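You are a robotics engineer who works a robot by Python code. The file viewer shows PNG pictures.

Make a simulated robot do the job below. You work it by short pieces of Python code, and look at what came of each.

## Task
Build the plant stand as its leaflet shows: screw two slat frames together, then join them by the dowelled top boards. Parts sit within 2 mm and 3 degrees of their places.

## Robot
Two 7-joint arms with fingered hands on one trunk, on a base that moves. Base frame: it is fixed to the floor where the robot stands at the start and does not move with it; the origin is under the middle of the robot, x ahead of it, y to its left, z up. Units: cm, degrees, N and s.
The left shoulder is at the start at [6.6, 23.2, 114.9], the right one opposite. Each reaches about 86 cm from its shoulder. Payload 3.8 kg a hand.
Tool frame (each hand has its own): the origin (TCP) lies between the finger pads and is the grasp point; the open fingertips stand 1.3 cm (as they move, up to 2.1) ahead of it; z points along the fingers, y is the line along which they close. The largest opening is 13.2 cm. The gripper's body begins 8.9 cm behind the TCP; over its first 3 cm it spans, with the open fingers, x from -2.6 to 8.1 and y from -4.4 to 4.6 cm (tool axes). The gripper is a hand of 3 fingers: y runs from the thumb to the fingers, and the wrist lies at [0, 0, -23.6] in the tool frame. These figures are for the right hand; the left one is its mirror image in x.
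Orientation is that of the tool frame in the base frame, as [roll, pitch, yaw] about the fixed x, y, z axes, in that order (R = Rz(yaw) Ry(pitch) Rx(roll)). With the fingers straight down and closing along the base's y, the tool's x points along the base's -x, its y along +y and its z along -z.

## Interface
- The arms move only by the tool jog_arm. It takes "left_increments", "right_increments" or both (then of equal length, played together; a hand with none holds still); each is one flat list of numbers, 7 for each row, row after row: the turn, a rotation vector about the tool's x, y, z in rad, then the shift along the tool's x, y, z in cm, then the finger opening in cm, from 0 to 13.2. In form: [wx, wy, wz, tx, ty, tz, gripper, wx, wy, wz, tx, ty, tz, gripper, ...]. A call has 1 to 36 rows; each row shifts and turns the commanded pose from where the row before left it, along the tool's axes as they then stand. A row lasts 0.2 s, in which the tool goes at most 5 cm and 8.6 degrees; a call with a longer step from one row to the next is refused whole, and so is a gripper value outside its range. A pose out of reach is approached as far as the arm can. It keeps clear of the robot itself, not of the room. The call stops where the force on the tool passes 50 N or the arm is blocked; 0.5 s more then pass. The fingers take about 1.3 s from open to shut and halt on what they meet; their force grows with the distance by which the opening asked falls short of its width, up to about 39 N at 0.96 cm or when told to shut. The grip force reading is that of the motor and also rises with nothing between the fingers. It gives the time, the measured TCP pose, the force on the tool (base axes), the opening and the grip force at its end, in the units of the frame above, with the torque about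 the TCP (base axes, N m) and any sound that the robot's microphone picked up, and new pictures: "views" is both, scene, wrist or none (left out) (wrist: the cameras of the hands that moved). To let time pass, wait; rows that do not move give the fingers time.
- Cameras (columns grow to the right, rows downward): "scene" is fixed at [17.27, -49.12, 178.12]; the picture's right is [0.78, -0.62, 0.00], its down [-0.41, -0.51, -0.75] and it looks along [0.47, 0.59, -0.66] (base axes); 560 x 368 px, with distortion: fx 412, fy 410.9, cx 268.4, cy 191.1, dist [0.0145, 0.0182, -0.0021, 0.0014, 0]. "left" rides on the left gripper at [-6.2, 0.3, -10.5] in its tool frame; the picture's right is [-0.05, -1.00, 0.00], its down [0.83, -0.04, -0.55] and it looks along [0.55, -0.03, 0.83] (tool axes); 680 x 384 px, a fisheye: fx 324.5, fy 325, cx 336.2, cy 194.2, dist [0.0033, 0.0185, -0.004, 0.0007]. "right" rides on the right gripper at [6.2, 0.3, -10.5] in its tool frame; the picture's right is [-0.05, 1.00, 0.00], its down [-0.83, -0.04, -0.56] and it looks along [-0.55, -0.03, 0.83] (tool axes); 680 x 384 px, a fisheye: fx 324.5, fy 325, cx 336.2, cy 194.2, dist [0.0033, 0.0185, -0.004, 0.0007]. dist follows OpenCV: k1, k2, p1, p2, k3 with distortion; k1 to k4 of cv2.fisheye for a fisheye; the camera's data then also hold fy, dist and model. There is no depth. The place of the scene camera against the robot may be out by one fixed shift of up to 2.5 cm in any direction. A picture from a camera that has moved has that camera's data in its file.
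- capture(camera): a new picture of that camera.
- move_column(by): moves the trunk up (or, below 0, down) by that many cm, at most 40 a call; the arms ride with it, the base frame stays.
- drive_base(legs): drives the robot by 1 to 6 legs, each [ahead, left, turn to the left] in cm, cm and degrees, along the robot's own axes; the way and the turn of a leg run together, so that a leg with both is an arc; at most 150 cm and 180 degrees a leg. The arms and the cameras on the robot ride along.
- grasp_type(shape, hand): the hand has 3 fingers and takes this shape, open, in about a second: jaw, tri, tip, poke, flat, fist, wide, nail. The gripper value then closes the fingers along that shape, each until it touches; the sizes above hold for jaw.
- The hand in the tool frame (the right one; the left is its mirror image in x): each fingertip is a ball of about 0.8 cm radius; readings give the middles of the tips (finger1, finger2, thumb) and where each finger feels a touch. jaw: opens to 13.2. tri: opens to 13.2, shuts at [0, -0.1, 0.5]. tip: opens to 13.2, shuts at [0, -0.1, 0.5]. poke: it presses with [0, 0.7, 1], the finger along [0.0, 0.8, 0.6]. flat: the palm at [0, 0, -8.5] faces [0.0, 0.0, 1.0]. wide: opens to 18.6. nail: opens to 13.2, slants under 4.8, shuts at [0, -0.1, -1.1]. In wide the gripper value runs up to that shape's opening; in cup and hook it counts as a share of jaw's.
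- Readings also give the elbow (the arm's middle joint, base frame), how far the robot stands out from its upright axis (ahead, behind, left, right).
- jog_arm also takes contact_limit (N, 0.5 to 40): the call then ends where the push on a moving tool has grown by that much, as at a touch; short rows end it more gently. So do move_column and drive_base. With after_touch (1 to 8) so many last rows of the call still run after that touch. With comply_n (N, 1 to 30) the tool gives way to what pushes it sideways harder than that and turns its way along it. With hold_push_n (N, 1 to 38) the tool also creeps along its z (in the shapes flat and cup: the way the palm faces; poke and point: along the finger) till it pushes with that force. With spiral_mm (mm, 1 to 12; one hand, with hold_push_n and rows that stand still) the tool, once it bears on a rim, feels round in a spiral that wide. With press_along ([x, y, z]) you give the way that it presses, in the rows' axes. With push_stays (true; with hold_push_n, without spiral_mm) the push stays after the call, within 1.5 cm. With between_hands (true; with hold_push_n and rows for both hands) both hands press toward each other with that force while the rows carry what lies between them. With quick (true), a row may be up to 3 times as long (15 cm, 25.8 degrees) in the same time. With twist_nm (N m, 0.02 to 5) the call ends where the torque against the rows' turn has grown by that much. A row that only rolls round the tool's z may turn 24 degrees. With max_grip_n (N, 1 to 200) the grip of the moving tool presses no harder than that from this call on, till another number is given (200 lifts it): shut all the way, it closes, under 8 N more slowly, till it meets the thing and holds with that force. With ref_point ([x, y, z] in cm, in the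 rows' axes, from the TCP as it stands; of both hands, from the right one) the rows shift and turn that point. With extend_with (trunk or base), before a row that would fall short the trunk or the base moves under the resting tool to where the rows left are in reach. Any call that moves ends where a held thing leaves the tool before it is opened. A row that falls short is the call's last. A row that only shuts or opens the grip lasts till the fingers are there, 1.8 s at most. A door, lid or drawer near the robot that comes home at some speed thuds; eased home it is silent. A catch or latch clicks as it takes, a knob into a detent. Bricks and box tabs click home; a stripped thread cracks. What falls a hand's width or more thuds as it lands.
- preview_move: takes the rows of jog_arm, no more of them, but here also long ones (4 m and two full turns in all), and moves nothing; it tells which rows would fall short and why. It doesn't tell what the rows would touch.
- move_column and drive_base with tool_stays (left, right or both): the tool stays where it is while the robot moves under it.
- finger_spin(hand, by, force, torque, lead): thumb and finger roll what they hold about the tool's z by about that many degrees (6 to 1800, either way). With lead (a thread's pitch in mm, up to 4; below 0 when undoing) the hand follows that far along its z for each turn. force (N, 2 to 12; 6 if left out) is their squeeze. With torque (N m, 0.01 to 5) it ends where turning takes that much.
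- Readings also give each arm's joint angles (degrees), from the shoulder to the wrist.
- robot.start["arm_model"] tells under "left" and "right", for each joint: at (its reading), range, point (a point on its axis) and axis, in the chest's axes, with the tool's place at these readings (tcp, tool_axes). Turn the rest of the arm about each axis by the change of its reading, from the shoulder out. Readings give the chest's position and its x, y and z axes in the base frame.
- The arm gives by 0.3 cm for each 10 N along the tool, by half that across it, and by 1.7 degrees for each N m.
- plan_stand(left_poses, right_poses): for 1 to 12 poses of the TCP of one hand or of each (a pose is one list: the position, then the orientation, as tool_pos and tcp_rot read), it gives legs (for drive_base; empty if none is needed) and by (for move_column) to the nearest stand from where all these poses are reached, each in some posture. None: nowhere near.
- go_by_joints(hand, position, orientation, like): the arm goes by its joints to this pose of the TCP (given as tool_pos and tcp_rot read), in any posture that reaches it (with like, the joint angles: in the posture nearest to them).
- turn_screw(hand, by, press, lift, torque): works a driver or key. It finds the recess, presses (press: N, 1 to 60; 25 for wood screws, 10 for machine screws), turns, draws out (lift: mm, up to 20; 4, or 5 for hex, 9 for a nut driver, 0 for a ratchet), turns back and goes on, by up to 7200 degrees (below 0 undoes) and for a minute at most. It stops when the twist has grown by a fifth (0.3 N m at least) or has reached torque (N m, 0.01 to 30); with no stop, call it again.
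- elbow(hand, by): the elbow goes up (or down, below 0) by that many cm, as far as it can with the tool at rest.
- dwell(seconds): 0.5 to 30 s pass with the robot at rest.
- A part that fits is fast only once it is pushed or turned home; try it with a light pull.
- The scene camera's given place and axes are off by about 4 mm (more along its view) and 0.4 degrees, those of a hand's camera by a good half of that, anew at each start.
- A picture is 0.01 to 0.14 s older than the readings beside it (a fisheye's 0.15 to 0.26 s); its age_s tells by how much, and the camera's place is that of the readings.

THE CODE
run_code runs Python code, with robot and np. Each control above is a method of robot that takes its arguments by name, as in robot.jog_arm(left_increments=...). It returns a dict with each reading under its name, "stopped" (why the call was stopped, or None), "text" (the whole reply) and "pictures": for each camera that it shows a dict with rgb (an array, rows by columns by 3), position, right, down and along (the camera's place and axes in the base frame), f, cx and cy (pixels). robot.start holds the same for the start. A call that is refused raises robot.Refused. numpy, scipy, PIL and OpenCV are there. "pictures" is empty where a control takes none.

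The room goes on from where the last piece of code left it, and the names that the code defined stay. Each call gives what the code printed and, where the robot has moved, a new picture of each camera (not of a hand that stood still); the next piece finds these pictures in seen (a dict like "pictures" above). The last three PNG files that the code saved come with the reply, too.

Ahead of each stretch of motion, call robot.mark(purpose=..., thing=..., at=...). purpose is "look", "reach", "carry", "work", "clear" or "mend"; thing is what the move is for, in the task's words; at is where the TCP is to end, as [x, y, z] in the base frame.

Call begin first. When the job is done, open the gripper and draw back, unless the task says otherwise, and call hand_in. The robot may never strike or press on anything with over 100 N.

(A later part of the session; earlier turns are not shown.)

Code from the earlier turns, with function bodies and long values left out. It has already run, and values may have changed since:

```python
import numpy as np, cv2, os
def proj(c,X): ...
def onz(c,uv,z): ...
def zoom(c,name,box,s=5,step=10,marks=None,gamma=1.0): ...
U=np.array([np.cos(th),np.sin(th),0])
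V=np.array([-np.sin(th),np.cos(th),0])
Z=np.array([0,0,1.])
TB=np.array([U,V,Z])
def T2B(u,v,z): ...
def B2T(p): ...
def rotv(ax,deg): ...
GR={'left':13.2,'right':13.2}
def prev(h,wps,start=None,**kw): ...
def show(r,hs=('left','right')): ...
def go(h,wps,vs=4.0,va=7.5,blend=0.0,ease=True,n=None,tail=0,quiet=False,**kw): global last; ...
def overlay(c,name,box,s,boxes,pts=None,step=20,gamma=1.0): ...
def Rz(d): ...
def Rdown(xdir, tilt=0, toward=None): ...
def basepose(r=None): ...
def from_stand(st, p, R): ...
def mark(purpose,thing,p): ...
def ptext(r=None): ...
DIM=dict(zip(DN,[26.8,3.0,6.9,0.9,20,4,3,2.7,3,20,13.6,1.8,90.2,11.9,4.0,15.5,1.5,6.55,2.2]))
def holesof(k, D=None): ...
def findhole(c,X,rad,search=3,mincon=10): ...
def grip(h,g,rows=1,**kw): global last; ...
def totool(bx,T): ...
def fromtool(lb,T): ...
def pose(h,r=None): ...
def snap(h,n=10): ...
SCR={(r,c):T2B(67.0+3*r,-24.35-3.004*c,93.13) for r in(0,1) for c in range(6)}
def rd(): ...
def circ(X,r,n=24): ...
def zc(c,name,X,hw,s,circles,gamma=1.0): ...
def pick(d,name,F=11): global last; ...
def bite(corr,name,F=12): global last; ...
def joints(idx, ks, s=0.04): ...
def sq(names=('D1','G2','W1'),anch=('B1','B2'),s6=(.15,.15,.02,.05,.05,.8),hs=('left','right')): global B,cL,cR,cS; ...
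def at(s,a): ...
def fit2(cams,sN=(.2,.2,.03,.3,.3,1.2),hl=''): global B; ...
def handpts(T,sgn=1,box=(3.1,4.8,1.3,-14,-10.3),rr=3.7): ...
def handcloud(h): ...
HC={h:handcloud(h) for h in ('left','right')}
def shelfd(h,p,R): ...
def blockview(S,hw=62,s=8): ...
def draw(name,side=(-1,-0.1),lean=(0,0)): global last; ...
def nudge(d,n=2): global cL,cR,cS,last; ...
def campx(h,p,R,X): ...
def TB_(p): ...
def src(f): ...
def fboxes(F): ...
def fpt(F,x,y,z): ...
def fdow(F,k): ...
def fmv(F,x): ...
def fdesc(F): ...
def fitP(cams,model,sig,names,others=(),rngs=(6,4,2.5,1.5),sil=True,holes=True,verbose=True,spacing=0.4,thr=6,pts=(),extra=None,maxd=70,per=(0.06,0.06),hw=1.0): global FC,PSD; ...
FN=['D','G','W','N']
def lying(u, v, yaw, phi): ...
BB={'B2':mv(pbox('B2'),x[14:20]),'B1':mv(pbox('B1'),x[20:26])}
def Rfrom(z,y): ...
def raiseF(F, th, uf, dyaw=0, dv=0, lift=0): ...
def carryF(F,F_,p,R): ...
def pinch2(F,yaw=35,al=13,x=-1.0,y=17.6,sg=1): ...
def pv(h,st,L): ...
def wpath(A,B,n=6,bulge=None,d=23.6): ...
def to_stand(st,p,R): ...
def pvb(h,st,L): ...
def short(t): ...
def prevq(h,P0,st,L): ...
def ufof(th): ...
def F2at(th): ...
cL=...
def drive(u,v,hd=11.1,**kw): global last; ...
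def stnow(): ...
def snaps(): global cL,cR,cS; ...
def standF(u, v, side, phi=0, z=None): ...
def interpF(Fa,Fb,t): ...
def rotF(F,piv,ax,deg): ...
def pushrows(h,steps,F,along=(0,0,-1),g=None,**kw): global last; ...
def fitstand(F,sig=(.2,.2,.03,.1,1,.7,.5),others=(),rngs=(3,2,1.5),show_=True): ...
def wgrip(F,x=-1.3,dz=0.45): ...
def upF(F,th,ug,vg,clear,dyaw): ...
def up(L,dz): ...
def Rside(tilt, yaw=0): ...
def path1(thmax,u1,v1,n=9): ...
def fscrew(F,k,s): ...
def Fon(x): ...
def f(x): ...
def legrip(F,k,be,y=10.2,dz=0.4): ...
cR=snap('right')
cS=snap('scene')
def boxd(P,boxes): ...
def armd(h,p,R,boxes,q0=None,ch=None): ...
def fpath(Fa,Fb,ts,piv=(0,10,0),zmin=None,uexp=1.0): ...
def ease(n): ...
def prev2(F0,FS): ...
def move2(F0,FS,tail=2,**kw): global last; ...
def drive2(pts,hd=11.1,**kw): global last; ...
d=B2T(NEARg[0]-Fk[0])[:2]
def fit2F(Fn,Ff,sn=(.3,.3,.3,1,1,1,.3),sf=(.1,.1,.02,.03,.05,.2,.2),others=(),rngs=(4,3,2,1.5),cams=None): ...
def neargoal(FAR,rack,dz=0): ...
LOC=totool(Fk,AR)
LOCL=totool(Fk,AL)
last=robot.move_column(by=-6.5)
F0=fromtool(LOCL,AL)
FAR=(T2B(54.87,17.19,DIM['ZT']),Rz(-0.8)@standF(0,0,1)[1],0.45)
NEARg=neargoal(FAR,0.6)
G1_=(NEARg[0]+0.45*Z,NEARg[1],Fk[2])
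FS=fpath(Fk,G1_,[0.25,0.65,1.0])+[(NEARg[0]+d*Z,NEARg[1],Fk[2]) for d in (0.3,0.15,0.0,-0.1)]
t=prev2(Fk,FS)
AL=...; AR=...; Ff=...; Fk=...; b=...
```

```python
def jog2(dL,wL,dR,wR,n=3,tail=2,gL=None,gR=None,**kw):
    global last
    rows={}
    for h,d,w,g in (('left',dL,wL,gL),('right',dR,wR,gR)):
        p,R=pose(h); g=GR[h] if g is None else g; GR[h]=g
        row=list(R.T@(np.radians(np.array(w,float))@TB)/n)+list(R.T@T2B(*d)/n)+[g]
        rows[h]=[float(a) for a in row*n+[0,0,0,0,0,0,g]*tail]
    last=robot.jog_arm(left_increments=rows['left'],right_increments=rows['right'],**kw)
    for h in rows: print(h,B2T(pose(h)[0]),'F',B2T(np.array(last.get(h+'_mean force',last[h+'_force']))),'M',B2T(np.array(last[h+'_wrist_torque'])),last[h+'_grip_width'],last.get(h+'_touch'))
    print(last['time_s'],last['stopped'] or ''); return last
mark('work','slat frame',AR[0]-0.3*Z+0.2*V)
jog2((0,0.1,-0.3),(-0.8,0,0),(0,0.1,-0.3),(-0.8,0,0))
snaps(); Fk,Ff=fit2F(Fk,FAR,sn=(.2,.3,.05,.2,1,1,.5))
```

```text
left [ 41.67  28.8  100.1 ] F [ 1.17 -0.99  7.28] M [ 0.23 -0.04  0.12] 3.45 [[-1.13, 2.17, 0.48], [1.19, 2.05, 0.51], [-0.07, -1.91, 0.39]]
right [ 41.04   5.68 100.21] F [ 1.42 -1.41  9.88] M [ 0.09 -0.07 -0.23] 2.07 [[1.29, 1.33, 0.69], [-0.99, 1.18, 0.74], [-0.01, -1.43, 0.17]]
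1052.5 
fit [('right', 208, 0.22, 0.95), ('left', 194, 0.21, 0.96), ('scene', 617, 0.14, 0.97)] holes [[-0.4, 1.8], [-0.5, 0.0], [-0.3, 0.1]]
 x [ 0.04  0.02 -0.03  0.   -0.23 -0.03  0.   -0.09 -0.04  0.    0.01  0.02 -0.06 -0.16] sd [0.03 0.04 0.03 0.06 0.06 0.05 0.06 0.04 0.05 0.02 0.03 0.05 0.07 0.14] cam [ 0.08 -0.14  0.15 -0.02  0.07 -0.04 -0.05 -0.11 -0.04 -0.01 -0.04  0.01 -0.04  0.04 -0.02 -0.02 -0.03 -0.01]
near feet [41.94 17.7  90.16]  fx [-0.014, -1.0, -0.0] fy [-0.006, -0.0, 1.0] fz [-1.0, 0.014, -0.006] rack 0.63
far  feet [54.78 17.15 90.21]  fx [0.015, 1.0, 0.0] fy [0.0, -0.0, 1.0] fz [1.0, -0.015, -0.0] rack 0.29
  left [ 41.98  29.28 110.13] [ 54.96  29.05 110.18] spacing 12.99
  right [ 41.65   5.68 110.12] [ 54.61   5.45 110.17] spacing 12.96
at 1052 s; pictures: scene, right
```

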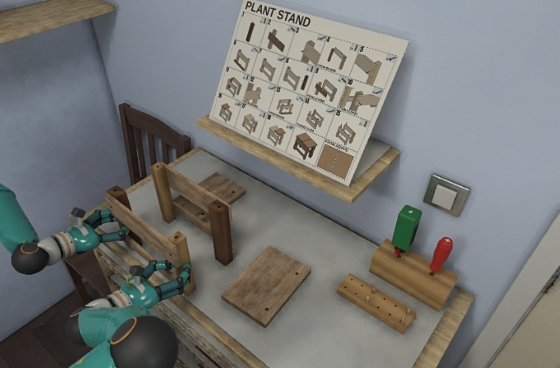

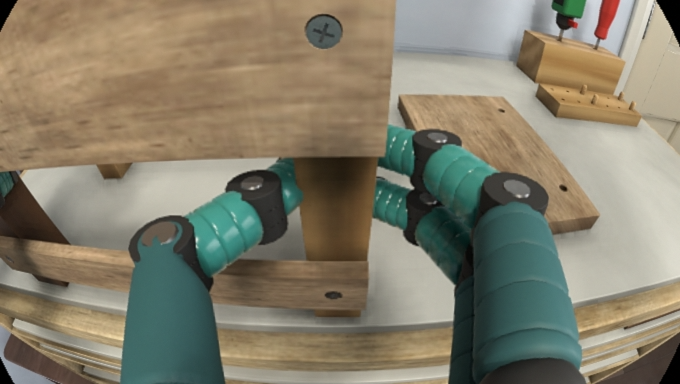

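```python
jog2((0.06,0.33,-0.62),(-1.2,0,0),(0.06,0.33,-0.55),(-1.2,0,0),n=4)
snaps(); Fk,Ff=fit2F(Fk,FAR,sn=(.2,.3,.05,.2,1,1,.5))
```

```text
left [ 41.7   28.97 100.05] F [ 2.18 -3.81 14.17] M [ 0.29 -0.04  0.04] 3.47 [[-1.09, 1.95, 0.34], [1.22, 2.15, 0.5], [-0.03, -1.95, 0.43]]
right [ 41.13   5.76 100.13] F [-0.05 -5.18 16.9 ] M [ 0.09 -0.05 -0.32] 2.13 [[1.38, 1.4, 0.66], [-0.95, 1.24, 0.83], [0.04, -1.26, 0.21]]
1053.9 
fit [('right', 211, 0.2, 0.97), ('left', 195, 0.23, 0.95), ('scene', 620, 0.15, 0.97)] holes [[-0.8, 1.2], [-0.6, -0.2], [0.1, 0.8], [-0.4, 0.1]]
 x [-0.03  0.03 -0.01 -0.02  0.38  0.11 -0.09 -0.09 -0.03  0.    0.    0.02 -0.04 -0.13] sd [0.03 0.04 0.03 0.06 0.06 0.05 0.06 0.04 0.05 0.02 0.03 0.05 0.07 0.14] cam [ 0.03 -0.14  0.14  0.    0.03 -0.01 -0.01 -0.08 -0.02 -0.    0.01 -0.   -0.04  0.04 -0.01 -0.02 -0.03 -0.01]
near feet [41.91 17.74 90.16]  fx [-0.012, -1.0, 0.0] fy [0.001, 0.0, 1.0] fz [-1.0, 0.012, 0.001] rack 0.54
far  feet [54.78 17.16 90.21]  fx [0.015, 1.0, 0.0] fy [0.0, -0.0, 1.0] fz [1.0, -0.015, -0.0] rack 0.32
  left [ 42.05  29.35 110.12] [ 54.96  29.06 110.17] spacing 12.91
  right [ 41.77   5.75 110.12] [ 54.62   5.47 110.17] spacing 12.85
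at 1054 s; pictures: scene, right, left
```

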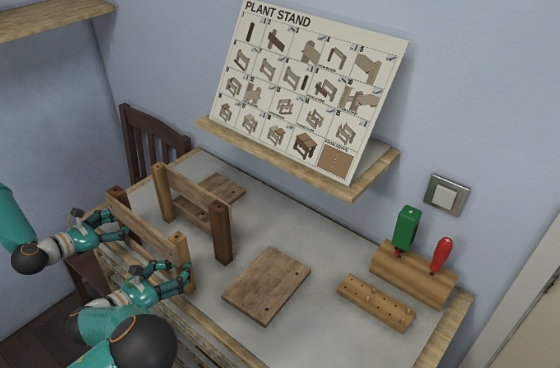

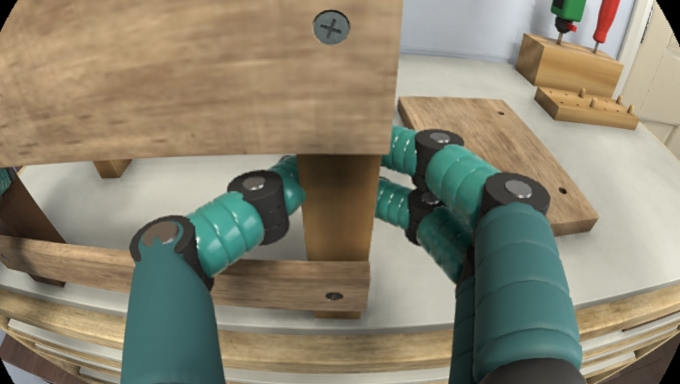

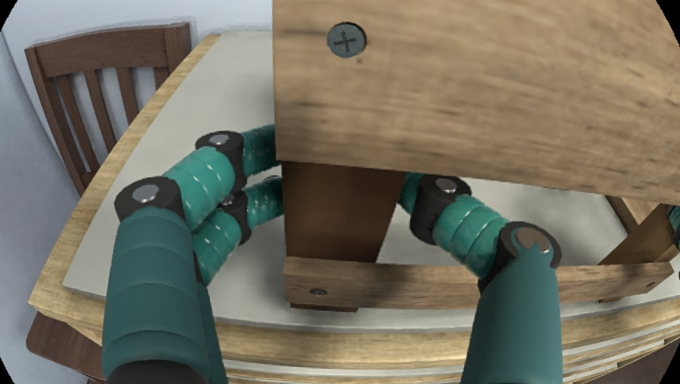

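```python
jog2((0.0,0.55,-0.85),(0,0,0),(0.0,0.5,-0.7),(0,0,0),n=5,tail=3)
snaps(); Fk,Ff=fit2F(Fk,FAR,sn=(.2,.4,.05,.2,1,1,.5))
```

```text
left [41.52 29.3  99.54] F [ 1.38 -7.94 18.04] M [ 0.19 -0.1   0.01] 3.52 [[-1.14, 1.9, 0.44], [1.18, 2.19, 0.47], [0.05, -2.0, 0.39]]
right [41.13  6.21 99.78] F [ 2.15 -5.82 23.44] M [ 0.03 -0.06 -0.16] 2.14 [[1.18, 1.57, 0.53], [-1.1, 1.46, 0.48], [0.09, -1.22, 0.11]]
1055.6 
fit [('right', 213, 0.23, 0.96), ('left', 209, 0.2, 0.97), ('scene', 630, 0.15, 0.97)] holes [[-1.7, -0.0], [-0.4, -0.2], [-0.2, 0.3], [-0.7, -0.0]]
 x [-0.04  0.25  0.01 -0.   -0.    0.13 -0.12 -0.09 -0.02 -0.    0.    0.02 -0.03 -0.15] sd [0.03 0.04 0.02 0.05 0.06 0.04 0.05 0.04 0.04 0.02 0.03 0.05 0.07 0.14] cam [ 0.04 -0.13  0.1   0.03  0.02 -0.03 -0.01 -0.12  0.01 -0.03  0.01  0.03 -0.04  0.04 -0.02 -0.02 -0.03 -0.01]
near feet [41.86 17.99 90.17]  fx [-0.01, -1.0, 0.0] fy [0.0, 0.0, 1.0] fz [-1.0, 0.01, 0.0] rack 0.42
far  feet [54.78 17.17 90.2 ]  fx [0.015, 1.0, 0.0] fy [0.0, -0.0, 1.0] fz [1.0, -0.015, -0.0] rack 0.30
  left [ 41.99  29.64 110.13] [ 54.96  29.07 110.17] spacing 12.98
  right [ 41.76   6.05 110.13] [ 54.61   5.48 110.17] spacing 12.87
at 1056 s; pictures: scene, right, left
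```

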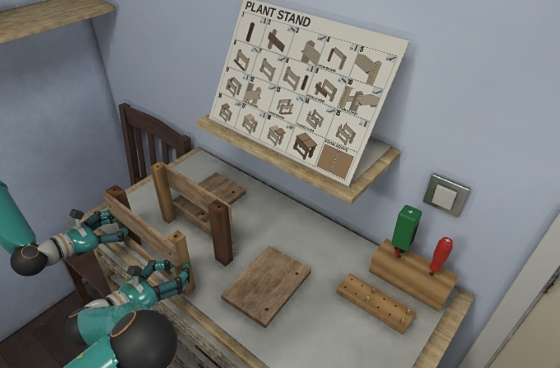

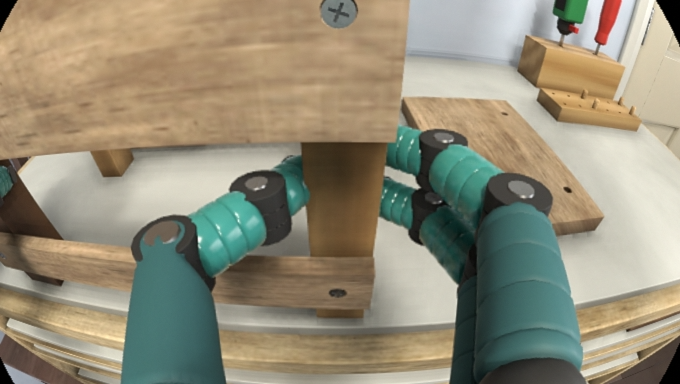

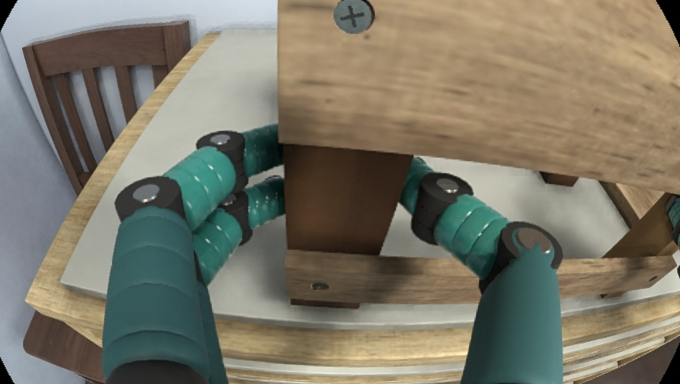

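```python
jog2((0.04,-0.5,1.0),(2.0,0,0),(0.04,-0.4,1.25),(2.0,0,0),n=4,tail=0)
jog2((0.02,-0.55,0),(0,0,0),(-0.06,-0.55,0),(0,0,0),n=3,tail=3)
snaps(); F0=(Fk[0]-0.5*V,Fk[1],Fk[2]); Fk,Ff=fit2F(F0,FAR,sn=(.2,.4,.05,.2,1,1,.5))
```

```text
left [41.64 29.24 99.54] F [-2.62 -0.91  4.  ] M [-0.14 -0.01  0.  ] 3.5 [[-1.07, 2.03, 0.43], [1.2, 2.1, 0.48], [0.02, -2.02, 0.33]]
right [41.15  6.17 99.84] F [0.7  0.98 1.9 ] M [-0.18  0.01 -0.16] 2.14 [[1.17, 1.52, 0.53], [-1.06, 1.38, 0.47], [-0.06, -1.21, 0.21]]
1056.9 
left [41.77 28.83 99.51] F [-1.64  0.94  6.18] M [-0.05 -0.07  0.01] 3.5 [[-1.08, 1.98, 0.5], [1.23, 2.09, 0.52], [0.02, -1.86, 0.34]]
right [41.1   5.77 99.81] F [1.5  2.49 1.36] M [-0.11 -0.04 -0.19] 2.13 [[1.21, 1.44, 0.53], [-1.1, 1.47, 0.49], [0.06, -1.29, 0.16]]
1058.2 
fit [('right', 218, 0.2, 0.96), ('left', 201, 0.22, 0.98), ('scene', 605, 0.14, 0.96)] holes [[-0.8, 0.9], [-0.5, -0.1], [-0.8, 0.3]]
 x [ 0.07  0.13 -0.02 -0.02  0.13 -0.45  0.12 -0.09 -0.01 -0.01  0.    0.03 -0.03 -0.14] sd [0.03 0.04 0.03 0.06 0.06 0.05 0.06 0.04 0.05 0.02 0.03 0.05 0.07 0.14] cam [ 0.06 -0.18  0.1   0.04  0.04  0.02 -0.   -0.1  -0.05  0.01  0.01 -0.01 -0.04  0.03 -0.01 -0.02 -0.03 -0.01]
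near feet [41.94 17.61 90.15]  fx [-0.017, -1.0, 0.0] fy [0.003, 0.0, 1.0] fz [-1.0, 0.017, 0.003] rack 0.54
far  feet [54.78 17.18 90.2 ]  fx [0.015, 1.0, 0.0] fy [0.0, -0.0, 1.0] fz [1.0, -0.015, -0.0] rack 0.31
  left [ 42.19  29.23 110.11] [ 54.97  29.08 110.17] spacing 12.78
  right [ 41.78   5.64 110.12] [ 54.62   5.49 110.16] spacing 12.84
at 1058 s; pictures: scene, right, left
```

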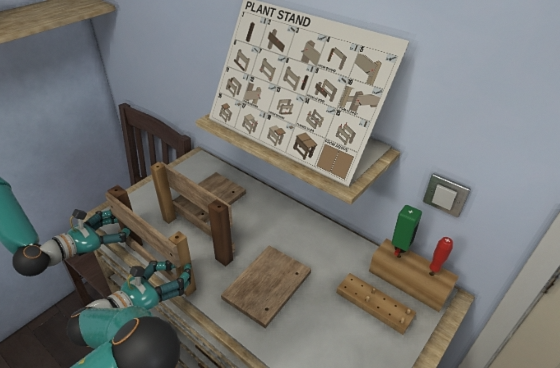

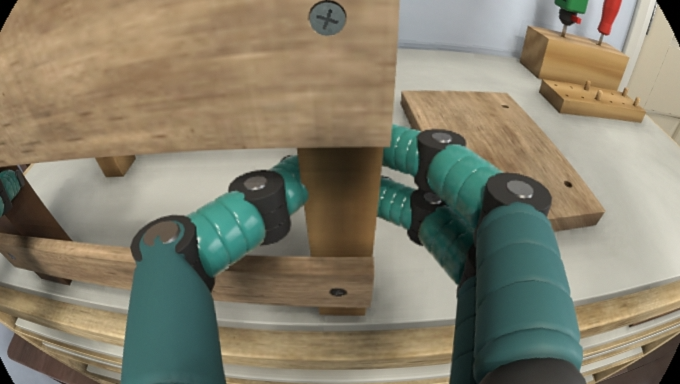

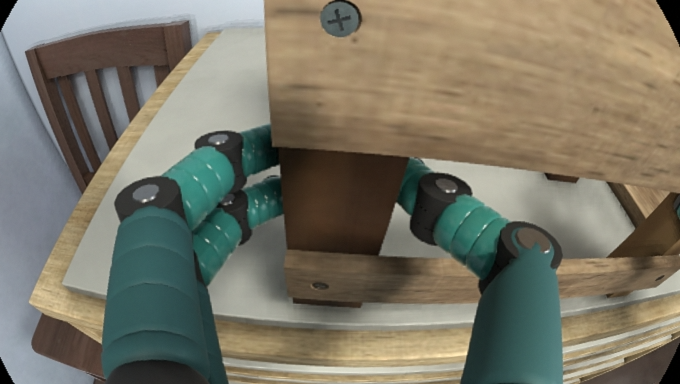

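```python
cS=snap('scene',30)
def holeS(c,X,rad=0.42,search=3):
    uv=findhole(c,X,rad,search)
    return None if uv is None else np.ravel(onz(c,uv,X[2]))
def spacing(c,Fn,Ff):
    H={k:holeS(c,np.r_[X[:2],DIM['ZT']+DIM['Ll']]) for k,X in dict(nl=fdow(Fn,'D'),nr=fdow(Fn,'G'),fl=fdow(Ff,'G'),fr=fdow(Ff,'D')).items()}
    print({k:None if v is None else B2T(v).round(2).tolist() for k,v in H.items()})
    for a,b in (('nl','fl'),('nr','fr'),('nl','nr'),('fl','fr')):
        if H[a] is not None and H[b] is not None: print(a,b,np.linalg.norm(H[a]-H[b]).round(3),B2T(H[b]-H[a]))
    return H
H=spacing(cS,Fk,Ff)
for k in ('B2','B1'):
    hb=[holeS(cS,BB[k][0]+BB[k][1]@h) for h in holesof(k)]
    if all(h is not None for h in hb): print(k,np.linalg.norm(hb[0]-hb[1]).round(3))
zoom(cS,'z.png',(90,150,250,260),7,10,marks=proj(cS,np.array([v for v in H.values() if v is not None])))
```

```text
{'nl': [42.47, 29.36, 110.17], 'nr': [41.85, 5.53, 110.17], 'fl': [55.1, 29.07, 110.17], 'fr': [54.75, 5.44, 110.17]}
nl fl 12.633 [12.63 -0.29  0.  ]
nr fr 12.902 [12.9  -0.09  0.  ]
nl nr 23.837 [ -0.62 -23.83   0.  ]
fl fr 23.631 [ -0.35 -23.63   0.  ]
B2 12.979
B1 12.856
at 1058 s; pictures: z.png
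```

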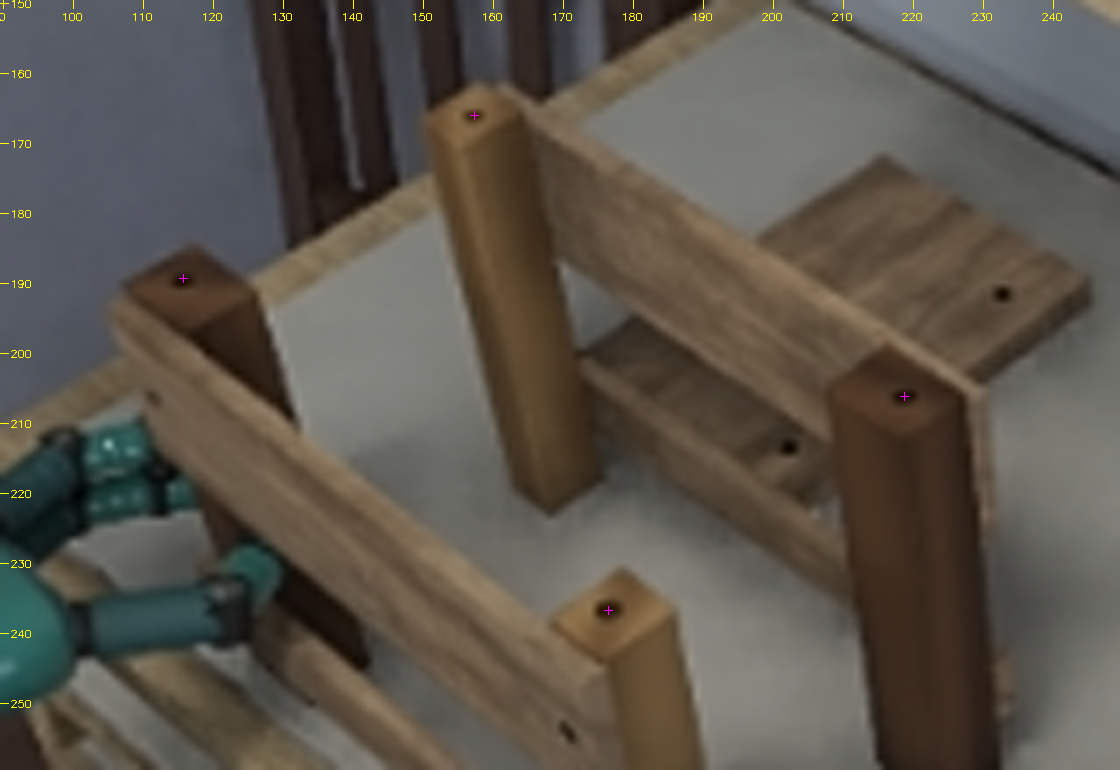

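```python
def rows2(steps):
    # steps: list of (dL,dR) in table axes
    out={}
    for i,h in enumerate(('left','right')):
        R=pose(h)[1]; out[h+'_increments']=[float(a) for s in steps for a in [0,0,0,*(R.T@T2B(*s[i])),GR[h]]]
    return out
z0=((0,0,0),(0,0,0))
mark('carry','slat frame',AR[0])
last=robot.jog_arm(**rows2([((0,0,0.35),(0,0,0.2)),((0,0,0.3),(0,0,0.15)),((-0.13,0,0),(-0.03,0,0)),((-0.12,-0.03,0),(-0.02,-0.03,0)),((0,0,-0.25),(0,0,-0.25)),((0,0,-0.25),(0,0,-0.25)),z0,z0]))
jog2((0,0,0),(0,0,0),(0,0,0),(0,0,0),n=1,tail=0) if False else None
for h in ('left','right'): print(h,B2T(pose(h)[0]),B2T(np.array(last[h+'_mean force'])),last[h+'_wrist_torque'])
snaps(); Fk,Ff=fit2F(Fk,FAR,sn=(.2,.4,.05,.2,1,1,.5)); H=spacing(cS,Fk,Ff)
```

```text
left [41.52 28.75 99.57] [-1.22  0.11  3.37] [-0.11, -0.02, 0.08]
right [41.    5.63 99.92] [-0.51  1.62  3.43] [-0.07, 0.0, -0.08]
fit [('right', 215, 0.23, 0.97), ('left', 199, 0.22, 0.96), ('scene', 602, 0.15, 0.96)] holes [[-0.5, 1.7], [-0.7, -0.4], [0.1, 0.4], [-0.4, 0.2]]
 x [-0.2  -0.11  0.02  0.06  0.3   0.39 -0.04 -0.08 -0.01 -0.    0.    0.02 -0.04 -0.15] sd [0.03 0.04 0.03 0.06 0.06 0.05 0.06 0.04 0.04 0.02 0.03 0.05 0.07 0.14] cam [ 0.02 -0.13  0.16  0.03  0.03 -0.03  0.01 -0.11 -0.03 -0.02  0.03  0.02 -0.04  0.04 -0.02 -0.02 -0.03 -0.01]
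near feet [41.74 17.51 90.17]  fx [-0.011, -1.0, -0.001] fy [0.008, -0.001, 1.0] fz [-1.0, 0.011, 0.008] rack 0.50
far  feet [54.79 17.18 90.2 ]  fx [0.015, 1.0, 0.0] fy [0.0, -0.0, 1.0] fz [1.0, -0.015, -0.0] rack 0.30
  left [ 42.02  29.12 110.15] [ 54.97  29.07 110.17] spacing 12.95
  right [ 41.77   5.52 110.13] [ 54.62   5.48 110.17] spacing 12.85
{'nl': [42.25, 29.29, 110.17], 'nr': [41.87, 5.43, 110.17], 'fl': [55.08, 29.09, 110.17], 'fr': [54.77, 5.45, 110.17]}
nl fl 12.833 [12.83 -0.2   0.  ]
nr fr 12.901 [12.9   0.02  0.  ]
nl nr 23.857 [ -0.38 -23.85   0.  ]
fl fr 23.635 [ -0.31 -23.63   0.  ]
at 1060 s; pictures: scene
```

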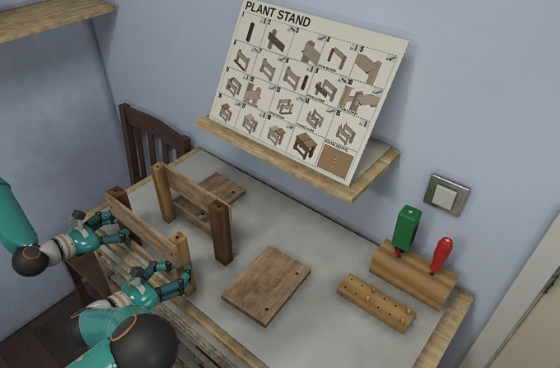

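```python
AL=pose('left'); AR=pose('right'); st=stnow()
NEAR=(np.r_[Fk[0][:2],DIM['ZT']],Rz(-0.65)@standF(0,0,-1)[1],0.52)
def sidegrip(F,k,y=16.7,depth=1.9):
    # left hand from the +v side, across leg and slat
    fx,fy,fz=F[1].T; sg=1 if k=='G' else -1
    out=sg*fx; R=Rfrom(-out,np.cross(out,Z))
    return fpt(F,sg*(DIM['Ls']/2-depth+0.45),y,0.44),R
pS,RS_=sidegrip(NEAR,'D'); print(B2T(pS),TB@RS_)
p1=AL[0]-4.2*AL[1][:,2]+0.6*V
R1=Rz(-12)@AL[1]
M=(T2B(35.5,35.5,103.5),Rz(-48)@AL[1])
LL=[(AL[0]-2*AL[1][:,2]+0.2*V,Rz(-4)@AL[1]),(p1,R1)]+wpath((p1,R1),M,4)+wpath(M,(pS+4.5*V,RS_),5)+[(pS,RS_)]
def handpts(h,p,R,g):
    m=1 if h=='right' else -1; P=[]
    for xs,sg in ((1.2,1),(-1.2,1),(0,-1)):
        k2=max(5.5,g/2+3.0); K=[(g/2+0.8,0.5,0.8),(g/2+1.6,-1.7,0.95),(k2,-4.7,1.15),(3.4,-9,1.2)]
        for a,b in zip(K[:-1],K[1:]):
            for t in np.linspace(0,1,5): q=np.array(a)+t*(np.array(b)-np.array(a)); P.append([xs,sg*q[0],q[1],q[2]])
    P=np.array(P); B=HC[h][HC[h][:,2]<-8.5]; P=np.vstack([P,np.c_[B,np.zeros(len(B))]])
    return p+P[:,:3]@R.T,P[:,3]
def handd(h,p,R,g,boxes):
    P,r=handpts(h,p,R,g); d=[]
    for c,Rb,s in boxes:
        q=np.abs((P-c)@Rb)-s/2; d.append(np.linalg.norm(np.maximum(q,0),axis=1)+np.minimum(q.max(1),0)-r)
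    return round(float(np.min(d)),2)
ST=fboxes(Fk)+fboxes(FAR)
print([handd('left',p,R,6.2,ST) for p,R in [AL]+LL]); print(prevq('left',AL,st,LL))
q1=AR[0]-4.0*AR[1][:,2]-0.6*V; Q1=Rz(12)@AR[1]
M2=(T2B(34,-3,106),Rz(35)@AR[1])
LRr=[(AR[0]-2*AR[1][:,2]-0.2*V,Rz(5)@AR[1]),(q1,Q1)]+wpath((q1,Q1),M2,4)+wpath(M2,(T2B(30,-18,108),Rdown(-V)),8)
print([handd('right',p,R,5.0,ST) for p,R in [AR]+LRr]); print(prevq('right',AR,st,LRr))
```

```text
[ 41.43  29.28 106.91] [[ 0.    1.   -0.01]
 [ 0.   -0.01 -1.  ]
 [-1.    0.    0.  ]]
[1.07, 1.08, 1.77, 2.3, 2.9, 4.16, 6.06, 4.19, 2.82, 1.93, 1.79, 2.34, 1.03]
2,3,4,5,6,7,8|J4, 5|1.5/6.0
[0.92, 1.08, 1.61, 2.62, 3.49, 4.97, 7.19, 7.53, 10.74, 13.16, 15.86, 18.24, 20.0, 21.03, 21.41]
1,2,3,4,5,6,7,8,9|J3, 5|0.5/2.0
at 1060 s; pictures: scene
```

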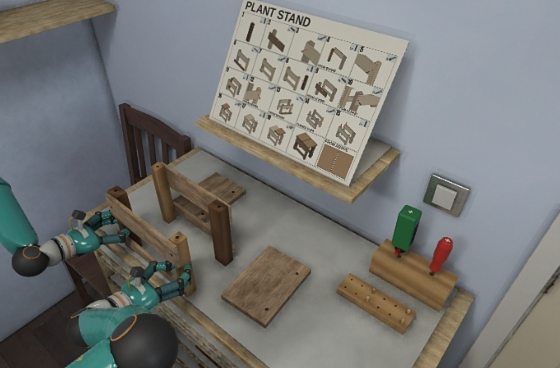

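```python
def pitch(R,a): return rotv(V,a)@R
best={}
for a1,a2,a3 in [(8,20,35),(12,28,45),(15,30,50)]:
    K=[AL,(AL[0]+T2B(-2,0.2,0.3),pitch(AL[1],a1)),(AL[0]+T2B(-4.3,0.5,0.8),pitch(AL[1],a2)),(T2B(35.8,34,103.5),Rz(-35)@pitch(AL[1],a3)),(T2B(38.5,36.5,107),Rz(-70)@pitch(AL[1],a3*0.4)),(pS+4.5*V,RS_)]
    LL=[K[1],K[2]]+wpath(K[2],K[3],4)+wpath(K[3],K[4],4)+wpath(K[4],K[5],3)+[(pS,RS_)]
    print([handd('left',p,R,6.2,ST) for p,R in LL],prevq('left',AL,st,LL)); best[('L',a1)]=LL
    K=[AR,(AR[0]+T2B(-2,-0.2,0.3),pitch(AR[1],a1)),(AR[0]+T2B(-4.3,-0.4,0.8),pitch(AR[1],a2)),(T2B(33,-2,105),Rz(10)@pitch(AR[1],a3+10)),(T2B(30,-18,108),Rdown(-V))]
    LRr=[K[1],K[2]]+wpath(K[2],K[3],4)+wpath(K[3],K[4],8)
    print([handd('right',p,R,5.0,ST) for p,R in LRr],prevq('right',AR,st,LRr)); best[('R',a1)]=LRr
```

```text
[0.99, 2.31, 2.13, 2.45, 3.42, 4.93, 3.97, 3.63, 4.05, 5.3, 3.32, 2.29, 2.34, 1.03] ok
[1.16, 1.99, 2.58, 3.26, 4.51, 6.44, 7.49, 8.72, 10.37, 12.57, 14.94, 17.28, 19.45, 21.41] ok
[0.99, 2.34, 2.31, 2.67, 3.59, 4.99, 3.9, 3.52, 3.97, 5.31, 3.13, 2.14, 2.34, 1.03] ok
[1.15, 2.01, 2.7, 3.37, 4.59, 6.52, 7.43, 8.11, 9.65, 11.79, 14.21, 16.68, 19.11, 21.41] ok
[0.99, 2.35, 2.36, 2.77, 3.67, 4.99, 3.87, 3.46, 3.94, 5.32, 3.03, 2.07, 2.34, 1.03] ok
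[1.14, 2.01, 2.74, 3.38, 4.59, 6.56, 7.27, 7.78, 9.27, 11.39, 13.82, 16.38, 18.93, 21.41] ok
at 1060 s; pictures: scene
```

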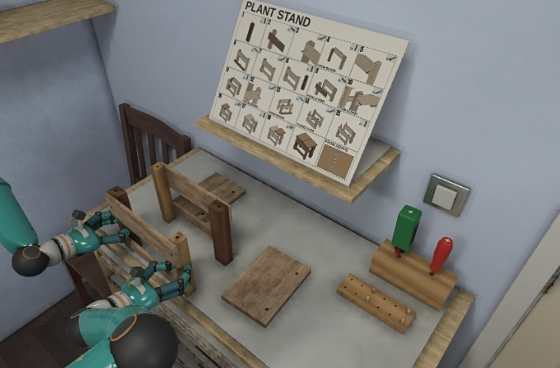

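```python
LL=best[('L',8)]
mark('reach','slat frame',pS)
grip('left',6.2,rows=1)
r=go('left',[(p,R,6.2) for p,R in LL[:-1]],vs=2.5,va=6,blend=0.5,tail=2)
snaps(); Fk,Ff=fit2F(Fk,FAR,sn=(.2,.2,.05,.2,1,.5,.2))
overlay(FC[1],'o.png',(0,0,680,384),2,fboxes(Fk)+fboxes(Ff))
```

```text
left grip 6.12 0.0 F [0.0, 0.1, 0.0] tips [[-1.17, 3.95, 0.57], [1.18, 3.93, 0.54], [-0.03, -4.01, 0.36]] 
right_touch: [[1.16, 1.58, 0.52], [-1.15, 1.39, 0.51], [0.03, -1.19, 0.16]]
stops so far: 1, the hardest at 83 N
left T [ 41.24  33.77 106.7 ] rot [-128.2, 89.5, 152.3] F [0.1, -0.3, 0.4] w 6.14 gf 0.0 J [83.5, 75.1, -44.1, 79.8, -9.0, 67.5, -172.1]
  err [-0.12  0.02 -0.17] 0.46 t 1068.2
fit [('right', 216, 0.21, 0.95), ('left', 408, 0.21, 0.91), ('scene', 683, 0.15, 0.95)] holes [[-1.4, 0.4], [-0.7, 0.2]]
 x [ 0.01 -0.02  0.03 -0.07 -0.43  0.3   0.06 -0.07  0.03 -0.01 -0.01  0.02 -0.02 -0.11] sd [0.03 0.04 0.02 0.05 0.05 0.04 0.06 0.04 0.04 0.02 0.03 0.04 0.05 0.12] cam [-0.01 -0.14  0.18  0.02  0.05  0.01 -0.02 -0.13  0.03 -0.02  0.   -0.03 -0.05  0.03 -0.02 -0.02 -0.04 -0.01]
near feet [41.75 17.49 90.2 ]  fx [-0.006, -1.0, 0.001] fy [0.0, 0.001, 1.0] fz [-1.0, 0.006, 0.0] rack 0.56
far  feet [54.8  17.22 90.2 ]  fx [0.014, 1.0, -0.0] fy [0.0, 0.0, 1.0] fz [1.0, -0.014, -0.0] rack 0.34
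  left [ 41.82  29.11 110.16] [ 54.98  29.13 110.16] spacing 13.16
  right [ 41.69   5.51 110.17] [ 54.64   5.54 110.17] spacing 12.95
at 1068 s; pictures: scene, left, o.png
```

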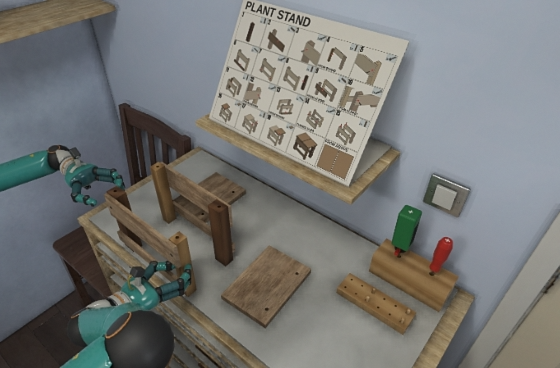

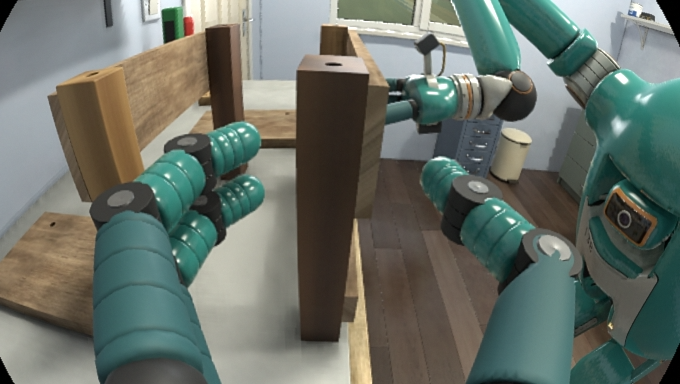

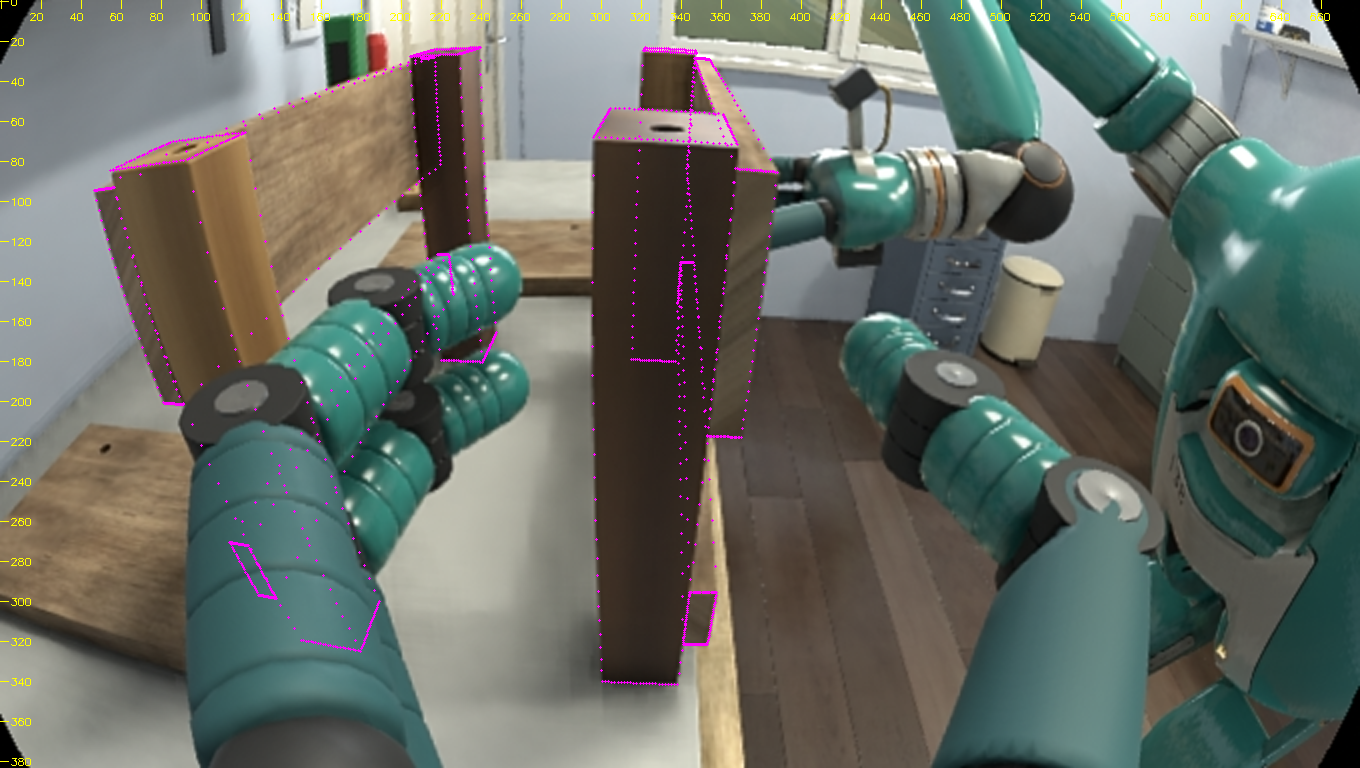

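```python
NEAR=(np.r_[Fk[0][:2],DIM['ZT']],Rz(-0.38)@standF(0,0,-1)[1],0.52)
def sidegrip(F,k,y=16.6,depth=1.8,pit=15):
    fx,fy,fz=F[1].T; sg=1 if k=='G' else -1
    out=sg*fx; R=Rfrom(-out*np.cos(np.radians(pit))-Z*np.sin(np.radians(pit)),np.cross(out,Z))
    return fpt(F,sg*(DIM['Ls']/2-depth+0.45),y,0.44),R
AL=pose('left'); AR=pose('right'); st=stnow()
for pit in (12,20):
    pS,RS_=sidegrip(NEAR,'D',pit=pit); pF,RF_=sidegrip(FAR,'G',pit=pit,depth=1.35)
    for s2 in [(12,12,11.1),(10,6,11.1),(14,16,11.1)]:
        L=[(pS,RS_)]+[from_stand((st[0]+(s2[0]-st[0])*t,st[1]+(s2[1]-st[1])*t,11.1),pS,RS_) for t in np.linspace(0,1,7)[1:]]
        L+=[from_stand(s2,q-6.5*Z,R) for q,R in [(pS,RS_),(pS+5*V,RS_),(pF+5*V,RF_),(pF,RF_)]]
        print(pit,s2,prevq('left',AL,st,L))
LRr=best[('R',8)]
for s2 in [(12,12,11.1),(10,6,11.1),(14,16,11.1),(14,10,11.1)]:
    for nm,Rk in (('x=-V',Rdown(-V)),('x=-U',Rdown(-U))):
        K=[(T2B(67,-30.4,100),Rk),(T2B(67,-30.4,93),Rk),(T2B(67,-30.4,105),Rk),(T2B(55,-10,118),Rk),(T2B(41.8,29.1,116),Rk),(T2B(41.8,29.1,112),Rk),(T2B(55,29.1,116),Rk),(T2B(55,29.1,112),Rk),(T2B(55,-10,118),Rk),(T2B(70,-30.4,93),Rk)]
        print(s2,nm,prevq('right',AR,st,LRr+[from_stand(s2,p-6.5*Z,R) for p,R in K]),len(LRr))
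```

```text
12 (12, 12, 11.1) ok
12 (10, 6, 11.1) ok
12 (14, 16, 11.1) ok
20 (12, 12, 11.1) ok
20 (10, 6, 11.1) ok
20 (14, 16, 11.1) ok
(12, 12, 11.1) x=-V ok 14
(12, 12, 11.1) x=-U 19,20|J1, 7|10.4/0.0 14
(10, 6, 11.1) x=-V 21|the arm is stretched|2.4/0.0 14
(10, 6, 11.1) x=-U 21|the arm is stretched|2.4/0.0 14
(14, 16, 11.1) x=-V ok 14
(14, 16, 11.1) x=-U 19,20,21|J1, 7|13.9/1.0 14
(14, 10, 11.1) x=-V ok 14
(14, 10, 11.1) x=-U 19,20|J1, 7|16.1/0.0 14
at 1068 s; pictures: scene
```

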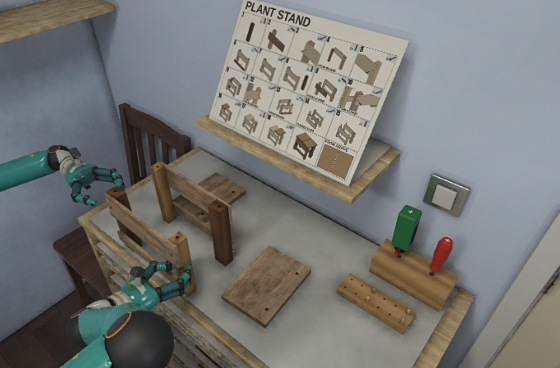

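```python
pS,RS_=sidegrip(NEAR,'D',pit=15)
r=go('left',[(pS,RS_,5.4)],vs=1.5,va=5,tail=1,contact_limit=3)
if not r['stopped']:
    AR=pose('right')
    mark('clear','slat frame',T2B(30,-18,108))
    rows=[]
    for g in (1.8,2.4,2.8,3.4,5.0): rows+=[0,0,0,0,0,0,g]
    last=robot.jog_arm(right_increments=[float(a) for a in rows]); GR['right']=5.0; show(last,('right',)); ptext()
    AR=pose('right')
    K=[AR,(AR[0]+T2B(-2,-0.2,0.3),pitch(AR[1],8)),(AR[0]+T2B(-4.3,-0.4,0.8),pitch(AR[1],20)),(T2B(33,-2,105),Rz(10)@pitch(AR[1],45)),(T2B(30,-22,104),Rdown(-V))]
    LRr=[K[1],K[2]]+wpath(K[2],K[3],4)+wpath(K[3],K[4],8)
    t=prevq('right',AR,stnow(),LRr); print(t,[handd('right',p,R,5.0,ST) for p,R in [AR]+LRr[:4]])
    if t=='ok':
        r=go('right',[(p,R,5.0) for p,R in LRr],vs=3,va=7,blend=0.5,tail=2)
        snaps(); Fk,Ff=fit2F(NEAR,FAR,sn=(.2,.2,.02,.05,.1,.5,.1))
```

```text
left T [ 41.38  29.39 106.67] rot [179.2, 75.0, 99.8] F [-0.7, -0.4, 0.8] w 5.51 gf 0.0 J [91.3, 72.2, -44.1, 82.9, -28.5, 65.8, -156.4]
  err [ 0.08  0.   -0.15] 0.23 t 1070.5
right T [41.    5.64 99.92] rot [173.6, -79.9, 18.1] F [0.2, 0.2, 0.2] w 4.93 gf 0.1 J [147.6, 56.7, -125.3, 138.3, -163.4, 89.9, 41.4]
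stops so far: 1, the hardest at 83 N
ok [0.95, 1.19, 2.05, 2.6, 3.26]
right T [ 30.32 -22.01 103.87] rot [179.4, -0.1, -78.5] F [-0.3, -0.1, -0.2] w 4.95 gf 0.1 J [148.7, 97.9, -100.1, 96.9, -67.7, 104.0, 28.7]
  err [ 0.18  0.   -0.15] 0.85 t 1078.6
fit [('right', 101, 0.16, 0.98), ('left', 371, 0.18, 0.94), ('scene', 766, 0.15, 0.94)] holes []
 x [ 0.11  0.03  0.01 -0.01 -0.09  0.39 -0.11  0.03  0.02 -0.03 -0.02  0.02 -0.    0.02] sd [0.03 0.04 0.02 0.04 0.05 0.05 0.08 0.04 0.04 0.02 0.03 0.04 0.05 0.11] cam [-0.04  0.01 -0.01 -0.   -0.01  0.   -0.03 -0.12 -0.02 -0.11  0.04 -0.   -0.03  0.   -0.01  0.   -0.02 -0.01]
near feet [41.85 17.52 90.22]  fx [0.0, -1.0, 0.0] fy [-0.002, 0.0, 1.0] fz [-1.0, -0.0, -0.002] rack 0.41
far  feet [54.9  17.21 90.18]  fx [0.014, 1.0, -0.0] fy [0.0, 0.0, 1.0] fz [1.0, -0.014, -0.0] rack 0.47
  left [ 41.82  29.18 110.18] [ 55.08  29.18 110.14] spacing 13.26
  right [ 41.82   5.59 110.19] [ 54.75   5.58 110.15] spacing 12.93
at 1079 s; pictures: scene, right, left
```

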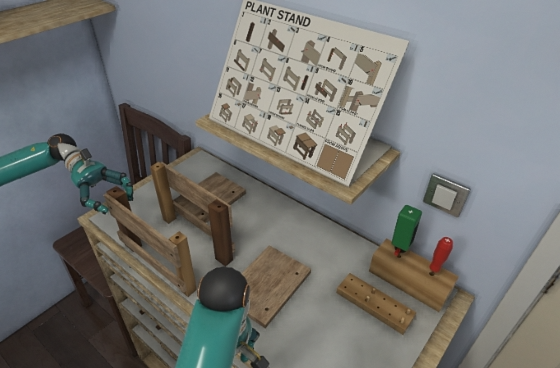

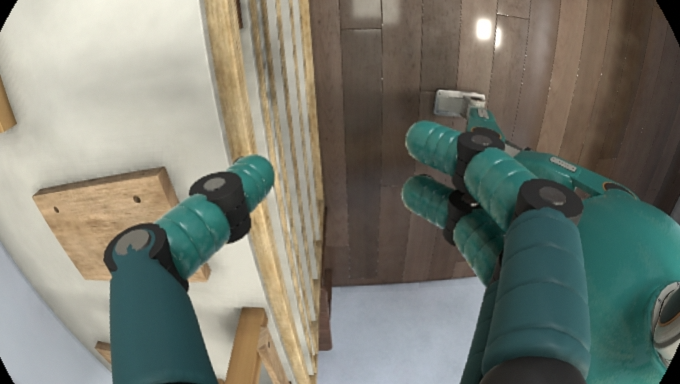

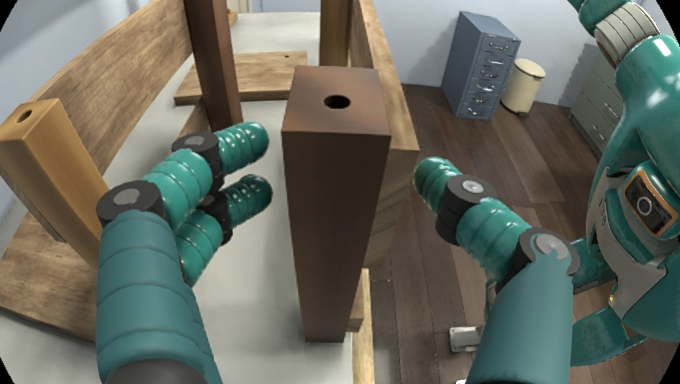

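```python
NEAR=(T2B(41.85,17.52,DIM['ZT']),Rz(-0.05)@standF(0,0,-1)[1],0.5); FAR=(T2B(54.89,17.2,DIM['ZT']),Rz(-0.8)@standF(0,0,1)[1],0.42)
mark('reach','dowel',T2B(67,-30.4,93))
last=robot.move_column(by=6.5,tool_stays='left'); show(last); ptext()
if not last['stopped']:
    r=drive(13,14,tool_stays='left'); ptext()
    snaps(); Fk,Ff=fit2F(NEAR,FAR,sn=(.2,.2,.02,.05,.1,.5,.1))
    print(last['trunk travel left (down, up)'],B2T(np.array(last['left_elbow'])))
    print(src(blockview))
```

```text
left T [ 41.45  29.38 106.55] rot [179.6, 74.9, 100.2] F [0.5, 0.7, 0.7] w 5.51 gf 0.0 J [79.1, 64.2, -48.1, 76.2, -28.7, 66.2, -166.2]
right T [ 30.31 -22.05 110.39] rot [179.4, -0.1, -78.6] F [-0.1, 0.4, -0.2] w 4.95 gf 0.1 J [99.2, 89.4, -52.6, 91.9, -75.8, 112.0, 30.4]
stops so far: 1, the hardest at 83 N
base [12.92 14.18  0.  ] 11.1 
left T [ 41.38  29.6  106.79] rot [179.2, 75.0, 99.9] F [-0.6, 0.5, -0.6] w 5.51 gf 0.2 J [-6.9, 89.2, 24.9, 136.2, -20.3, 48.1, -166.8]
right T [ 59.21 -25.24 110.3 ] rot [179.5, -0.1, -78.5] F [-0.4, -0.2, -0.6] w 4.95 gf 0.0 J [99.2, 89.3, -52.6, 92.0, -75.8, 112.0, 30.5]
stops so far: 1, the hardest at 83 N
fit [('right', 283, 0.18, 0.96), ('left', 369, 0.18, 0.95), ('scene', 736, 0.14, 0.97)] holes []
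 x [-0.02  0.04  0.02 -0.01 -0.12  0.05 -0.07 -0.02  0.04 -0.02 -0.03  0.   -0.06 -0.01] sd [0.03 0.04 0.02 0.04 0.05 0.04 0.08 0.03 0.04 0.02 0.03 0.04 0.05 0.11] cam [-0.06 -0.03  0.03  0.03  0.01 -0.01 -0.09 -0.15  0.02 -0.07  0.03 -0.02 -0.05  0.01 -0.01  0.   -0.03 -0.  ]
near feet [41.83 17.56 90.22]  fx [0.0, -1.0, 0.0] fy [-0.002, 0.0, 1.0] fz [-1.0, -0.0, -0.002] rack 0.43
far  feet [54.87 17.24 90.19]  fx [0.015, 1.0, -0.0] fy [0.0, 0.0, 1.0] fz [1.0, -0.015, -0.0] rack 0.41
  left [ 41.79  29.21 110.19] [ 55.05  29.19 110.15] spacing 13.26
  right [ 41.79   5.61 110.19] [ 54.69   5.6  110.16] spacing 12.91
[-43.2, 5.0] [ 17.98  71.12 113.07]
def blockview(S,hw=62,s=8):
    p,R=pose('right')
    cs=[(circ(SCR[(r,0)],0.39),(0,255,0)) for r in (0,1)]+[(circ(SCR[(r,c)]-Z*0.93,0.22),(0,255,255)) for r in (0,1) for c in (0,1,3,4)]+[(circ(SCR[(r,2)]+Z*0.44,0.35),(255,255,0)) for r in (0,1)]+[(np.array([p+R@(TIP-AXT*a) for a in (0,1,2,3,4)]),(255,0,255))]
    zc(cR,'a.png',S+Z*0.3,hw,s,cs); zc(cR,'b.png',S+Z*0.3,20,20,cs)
at 1087 s; pictures: scene, right
```

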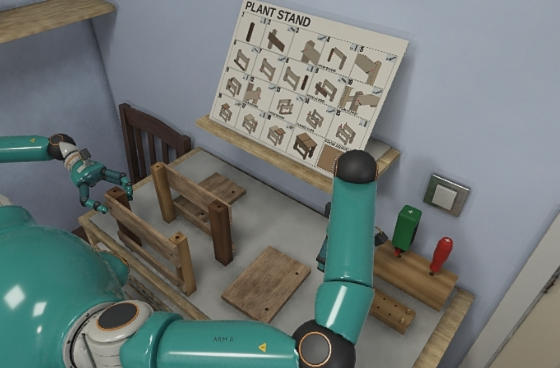

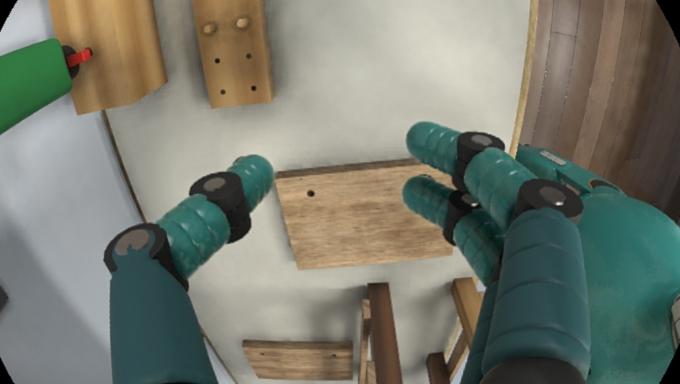

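```python
last=robot.grasp_type(shape='tip',hand='right'); GR['right']=13.2; print(last['right_fingertips'],last['right_grip_width'])
DW={k:SCR[k]+0.44*Z+T2B(-0.12,-0.06,0) for k in [(0,2),(1,2),(0,5),(1,5)]}
RV=Rdown(-V)
D0=DW[(0,2)]
w=[(D0+6*Z-1.0*U,RV,3.5),(D0+2.2*Z,RV,2.0)]
print(short(prev('right',w)),[round(shelfd('right',p,R),1) for p,R,g in w])
r=go('right',w,vs=3,blend=1.0,tail=2)
print(last['right_fingertips'])
cR=snap('right')
zc(cR,'a.png',D0,60,8,[(circ(DW[k],0.35),(255,255,0)) for k in DW]+[(circ(DW[k]-1.37*Z,0.4),(0,255,255)) for k in DW]+[(circ(SCR[(r_,c)]-Z*0.93+T2B(-0.12,-0.06,0),0.22),(0,255,0)) for r_ in (0,1) for c in (0,1,3,4)])
```

```text
[[1.18, 7.34, 0.59], [-1.21, 7.26, 0.6], [-0.01, -7.37, 0.37]] 12.44
ok [4.5, 4.4]
right T [ 66.83 -30.53  95.78] rot [-180.0, 0.0, -78.9] F [-0.6, 0.0, -0.2] w 2.07 gf 0.0 J [85.7, 81.1, -57.8, 76.5, -86.5, 94.9, 16.4]
  err [-0.02 -0.07  0.  ] 0.11 t 1090.3
[[1.22, 1.4, 0.39], [-1.19, 1.52, 0.4], [-0.02, -1.98, 0.24]]
at 1090 s; pictures: scene, right, a.png
```

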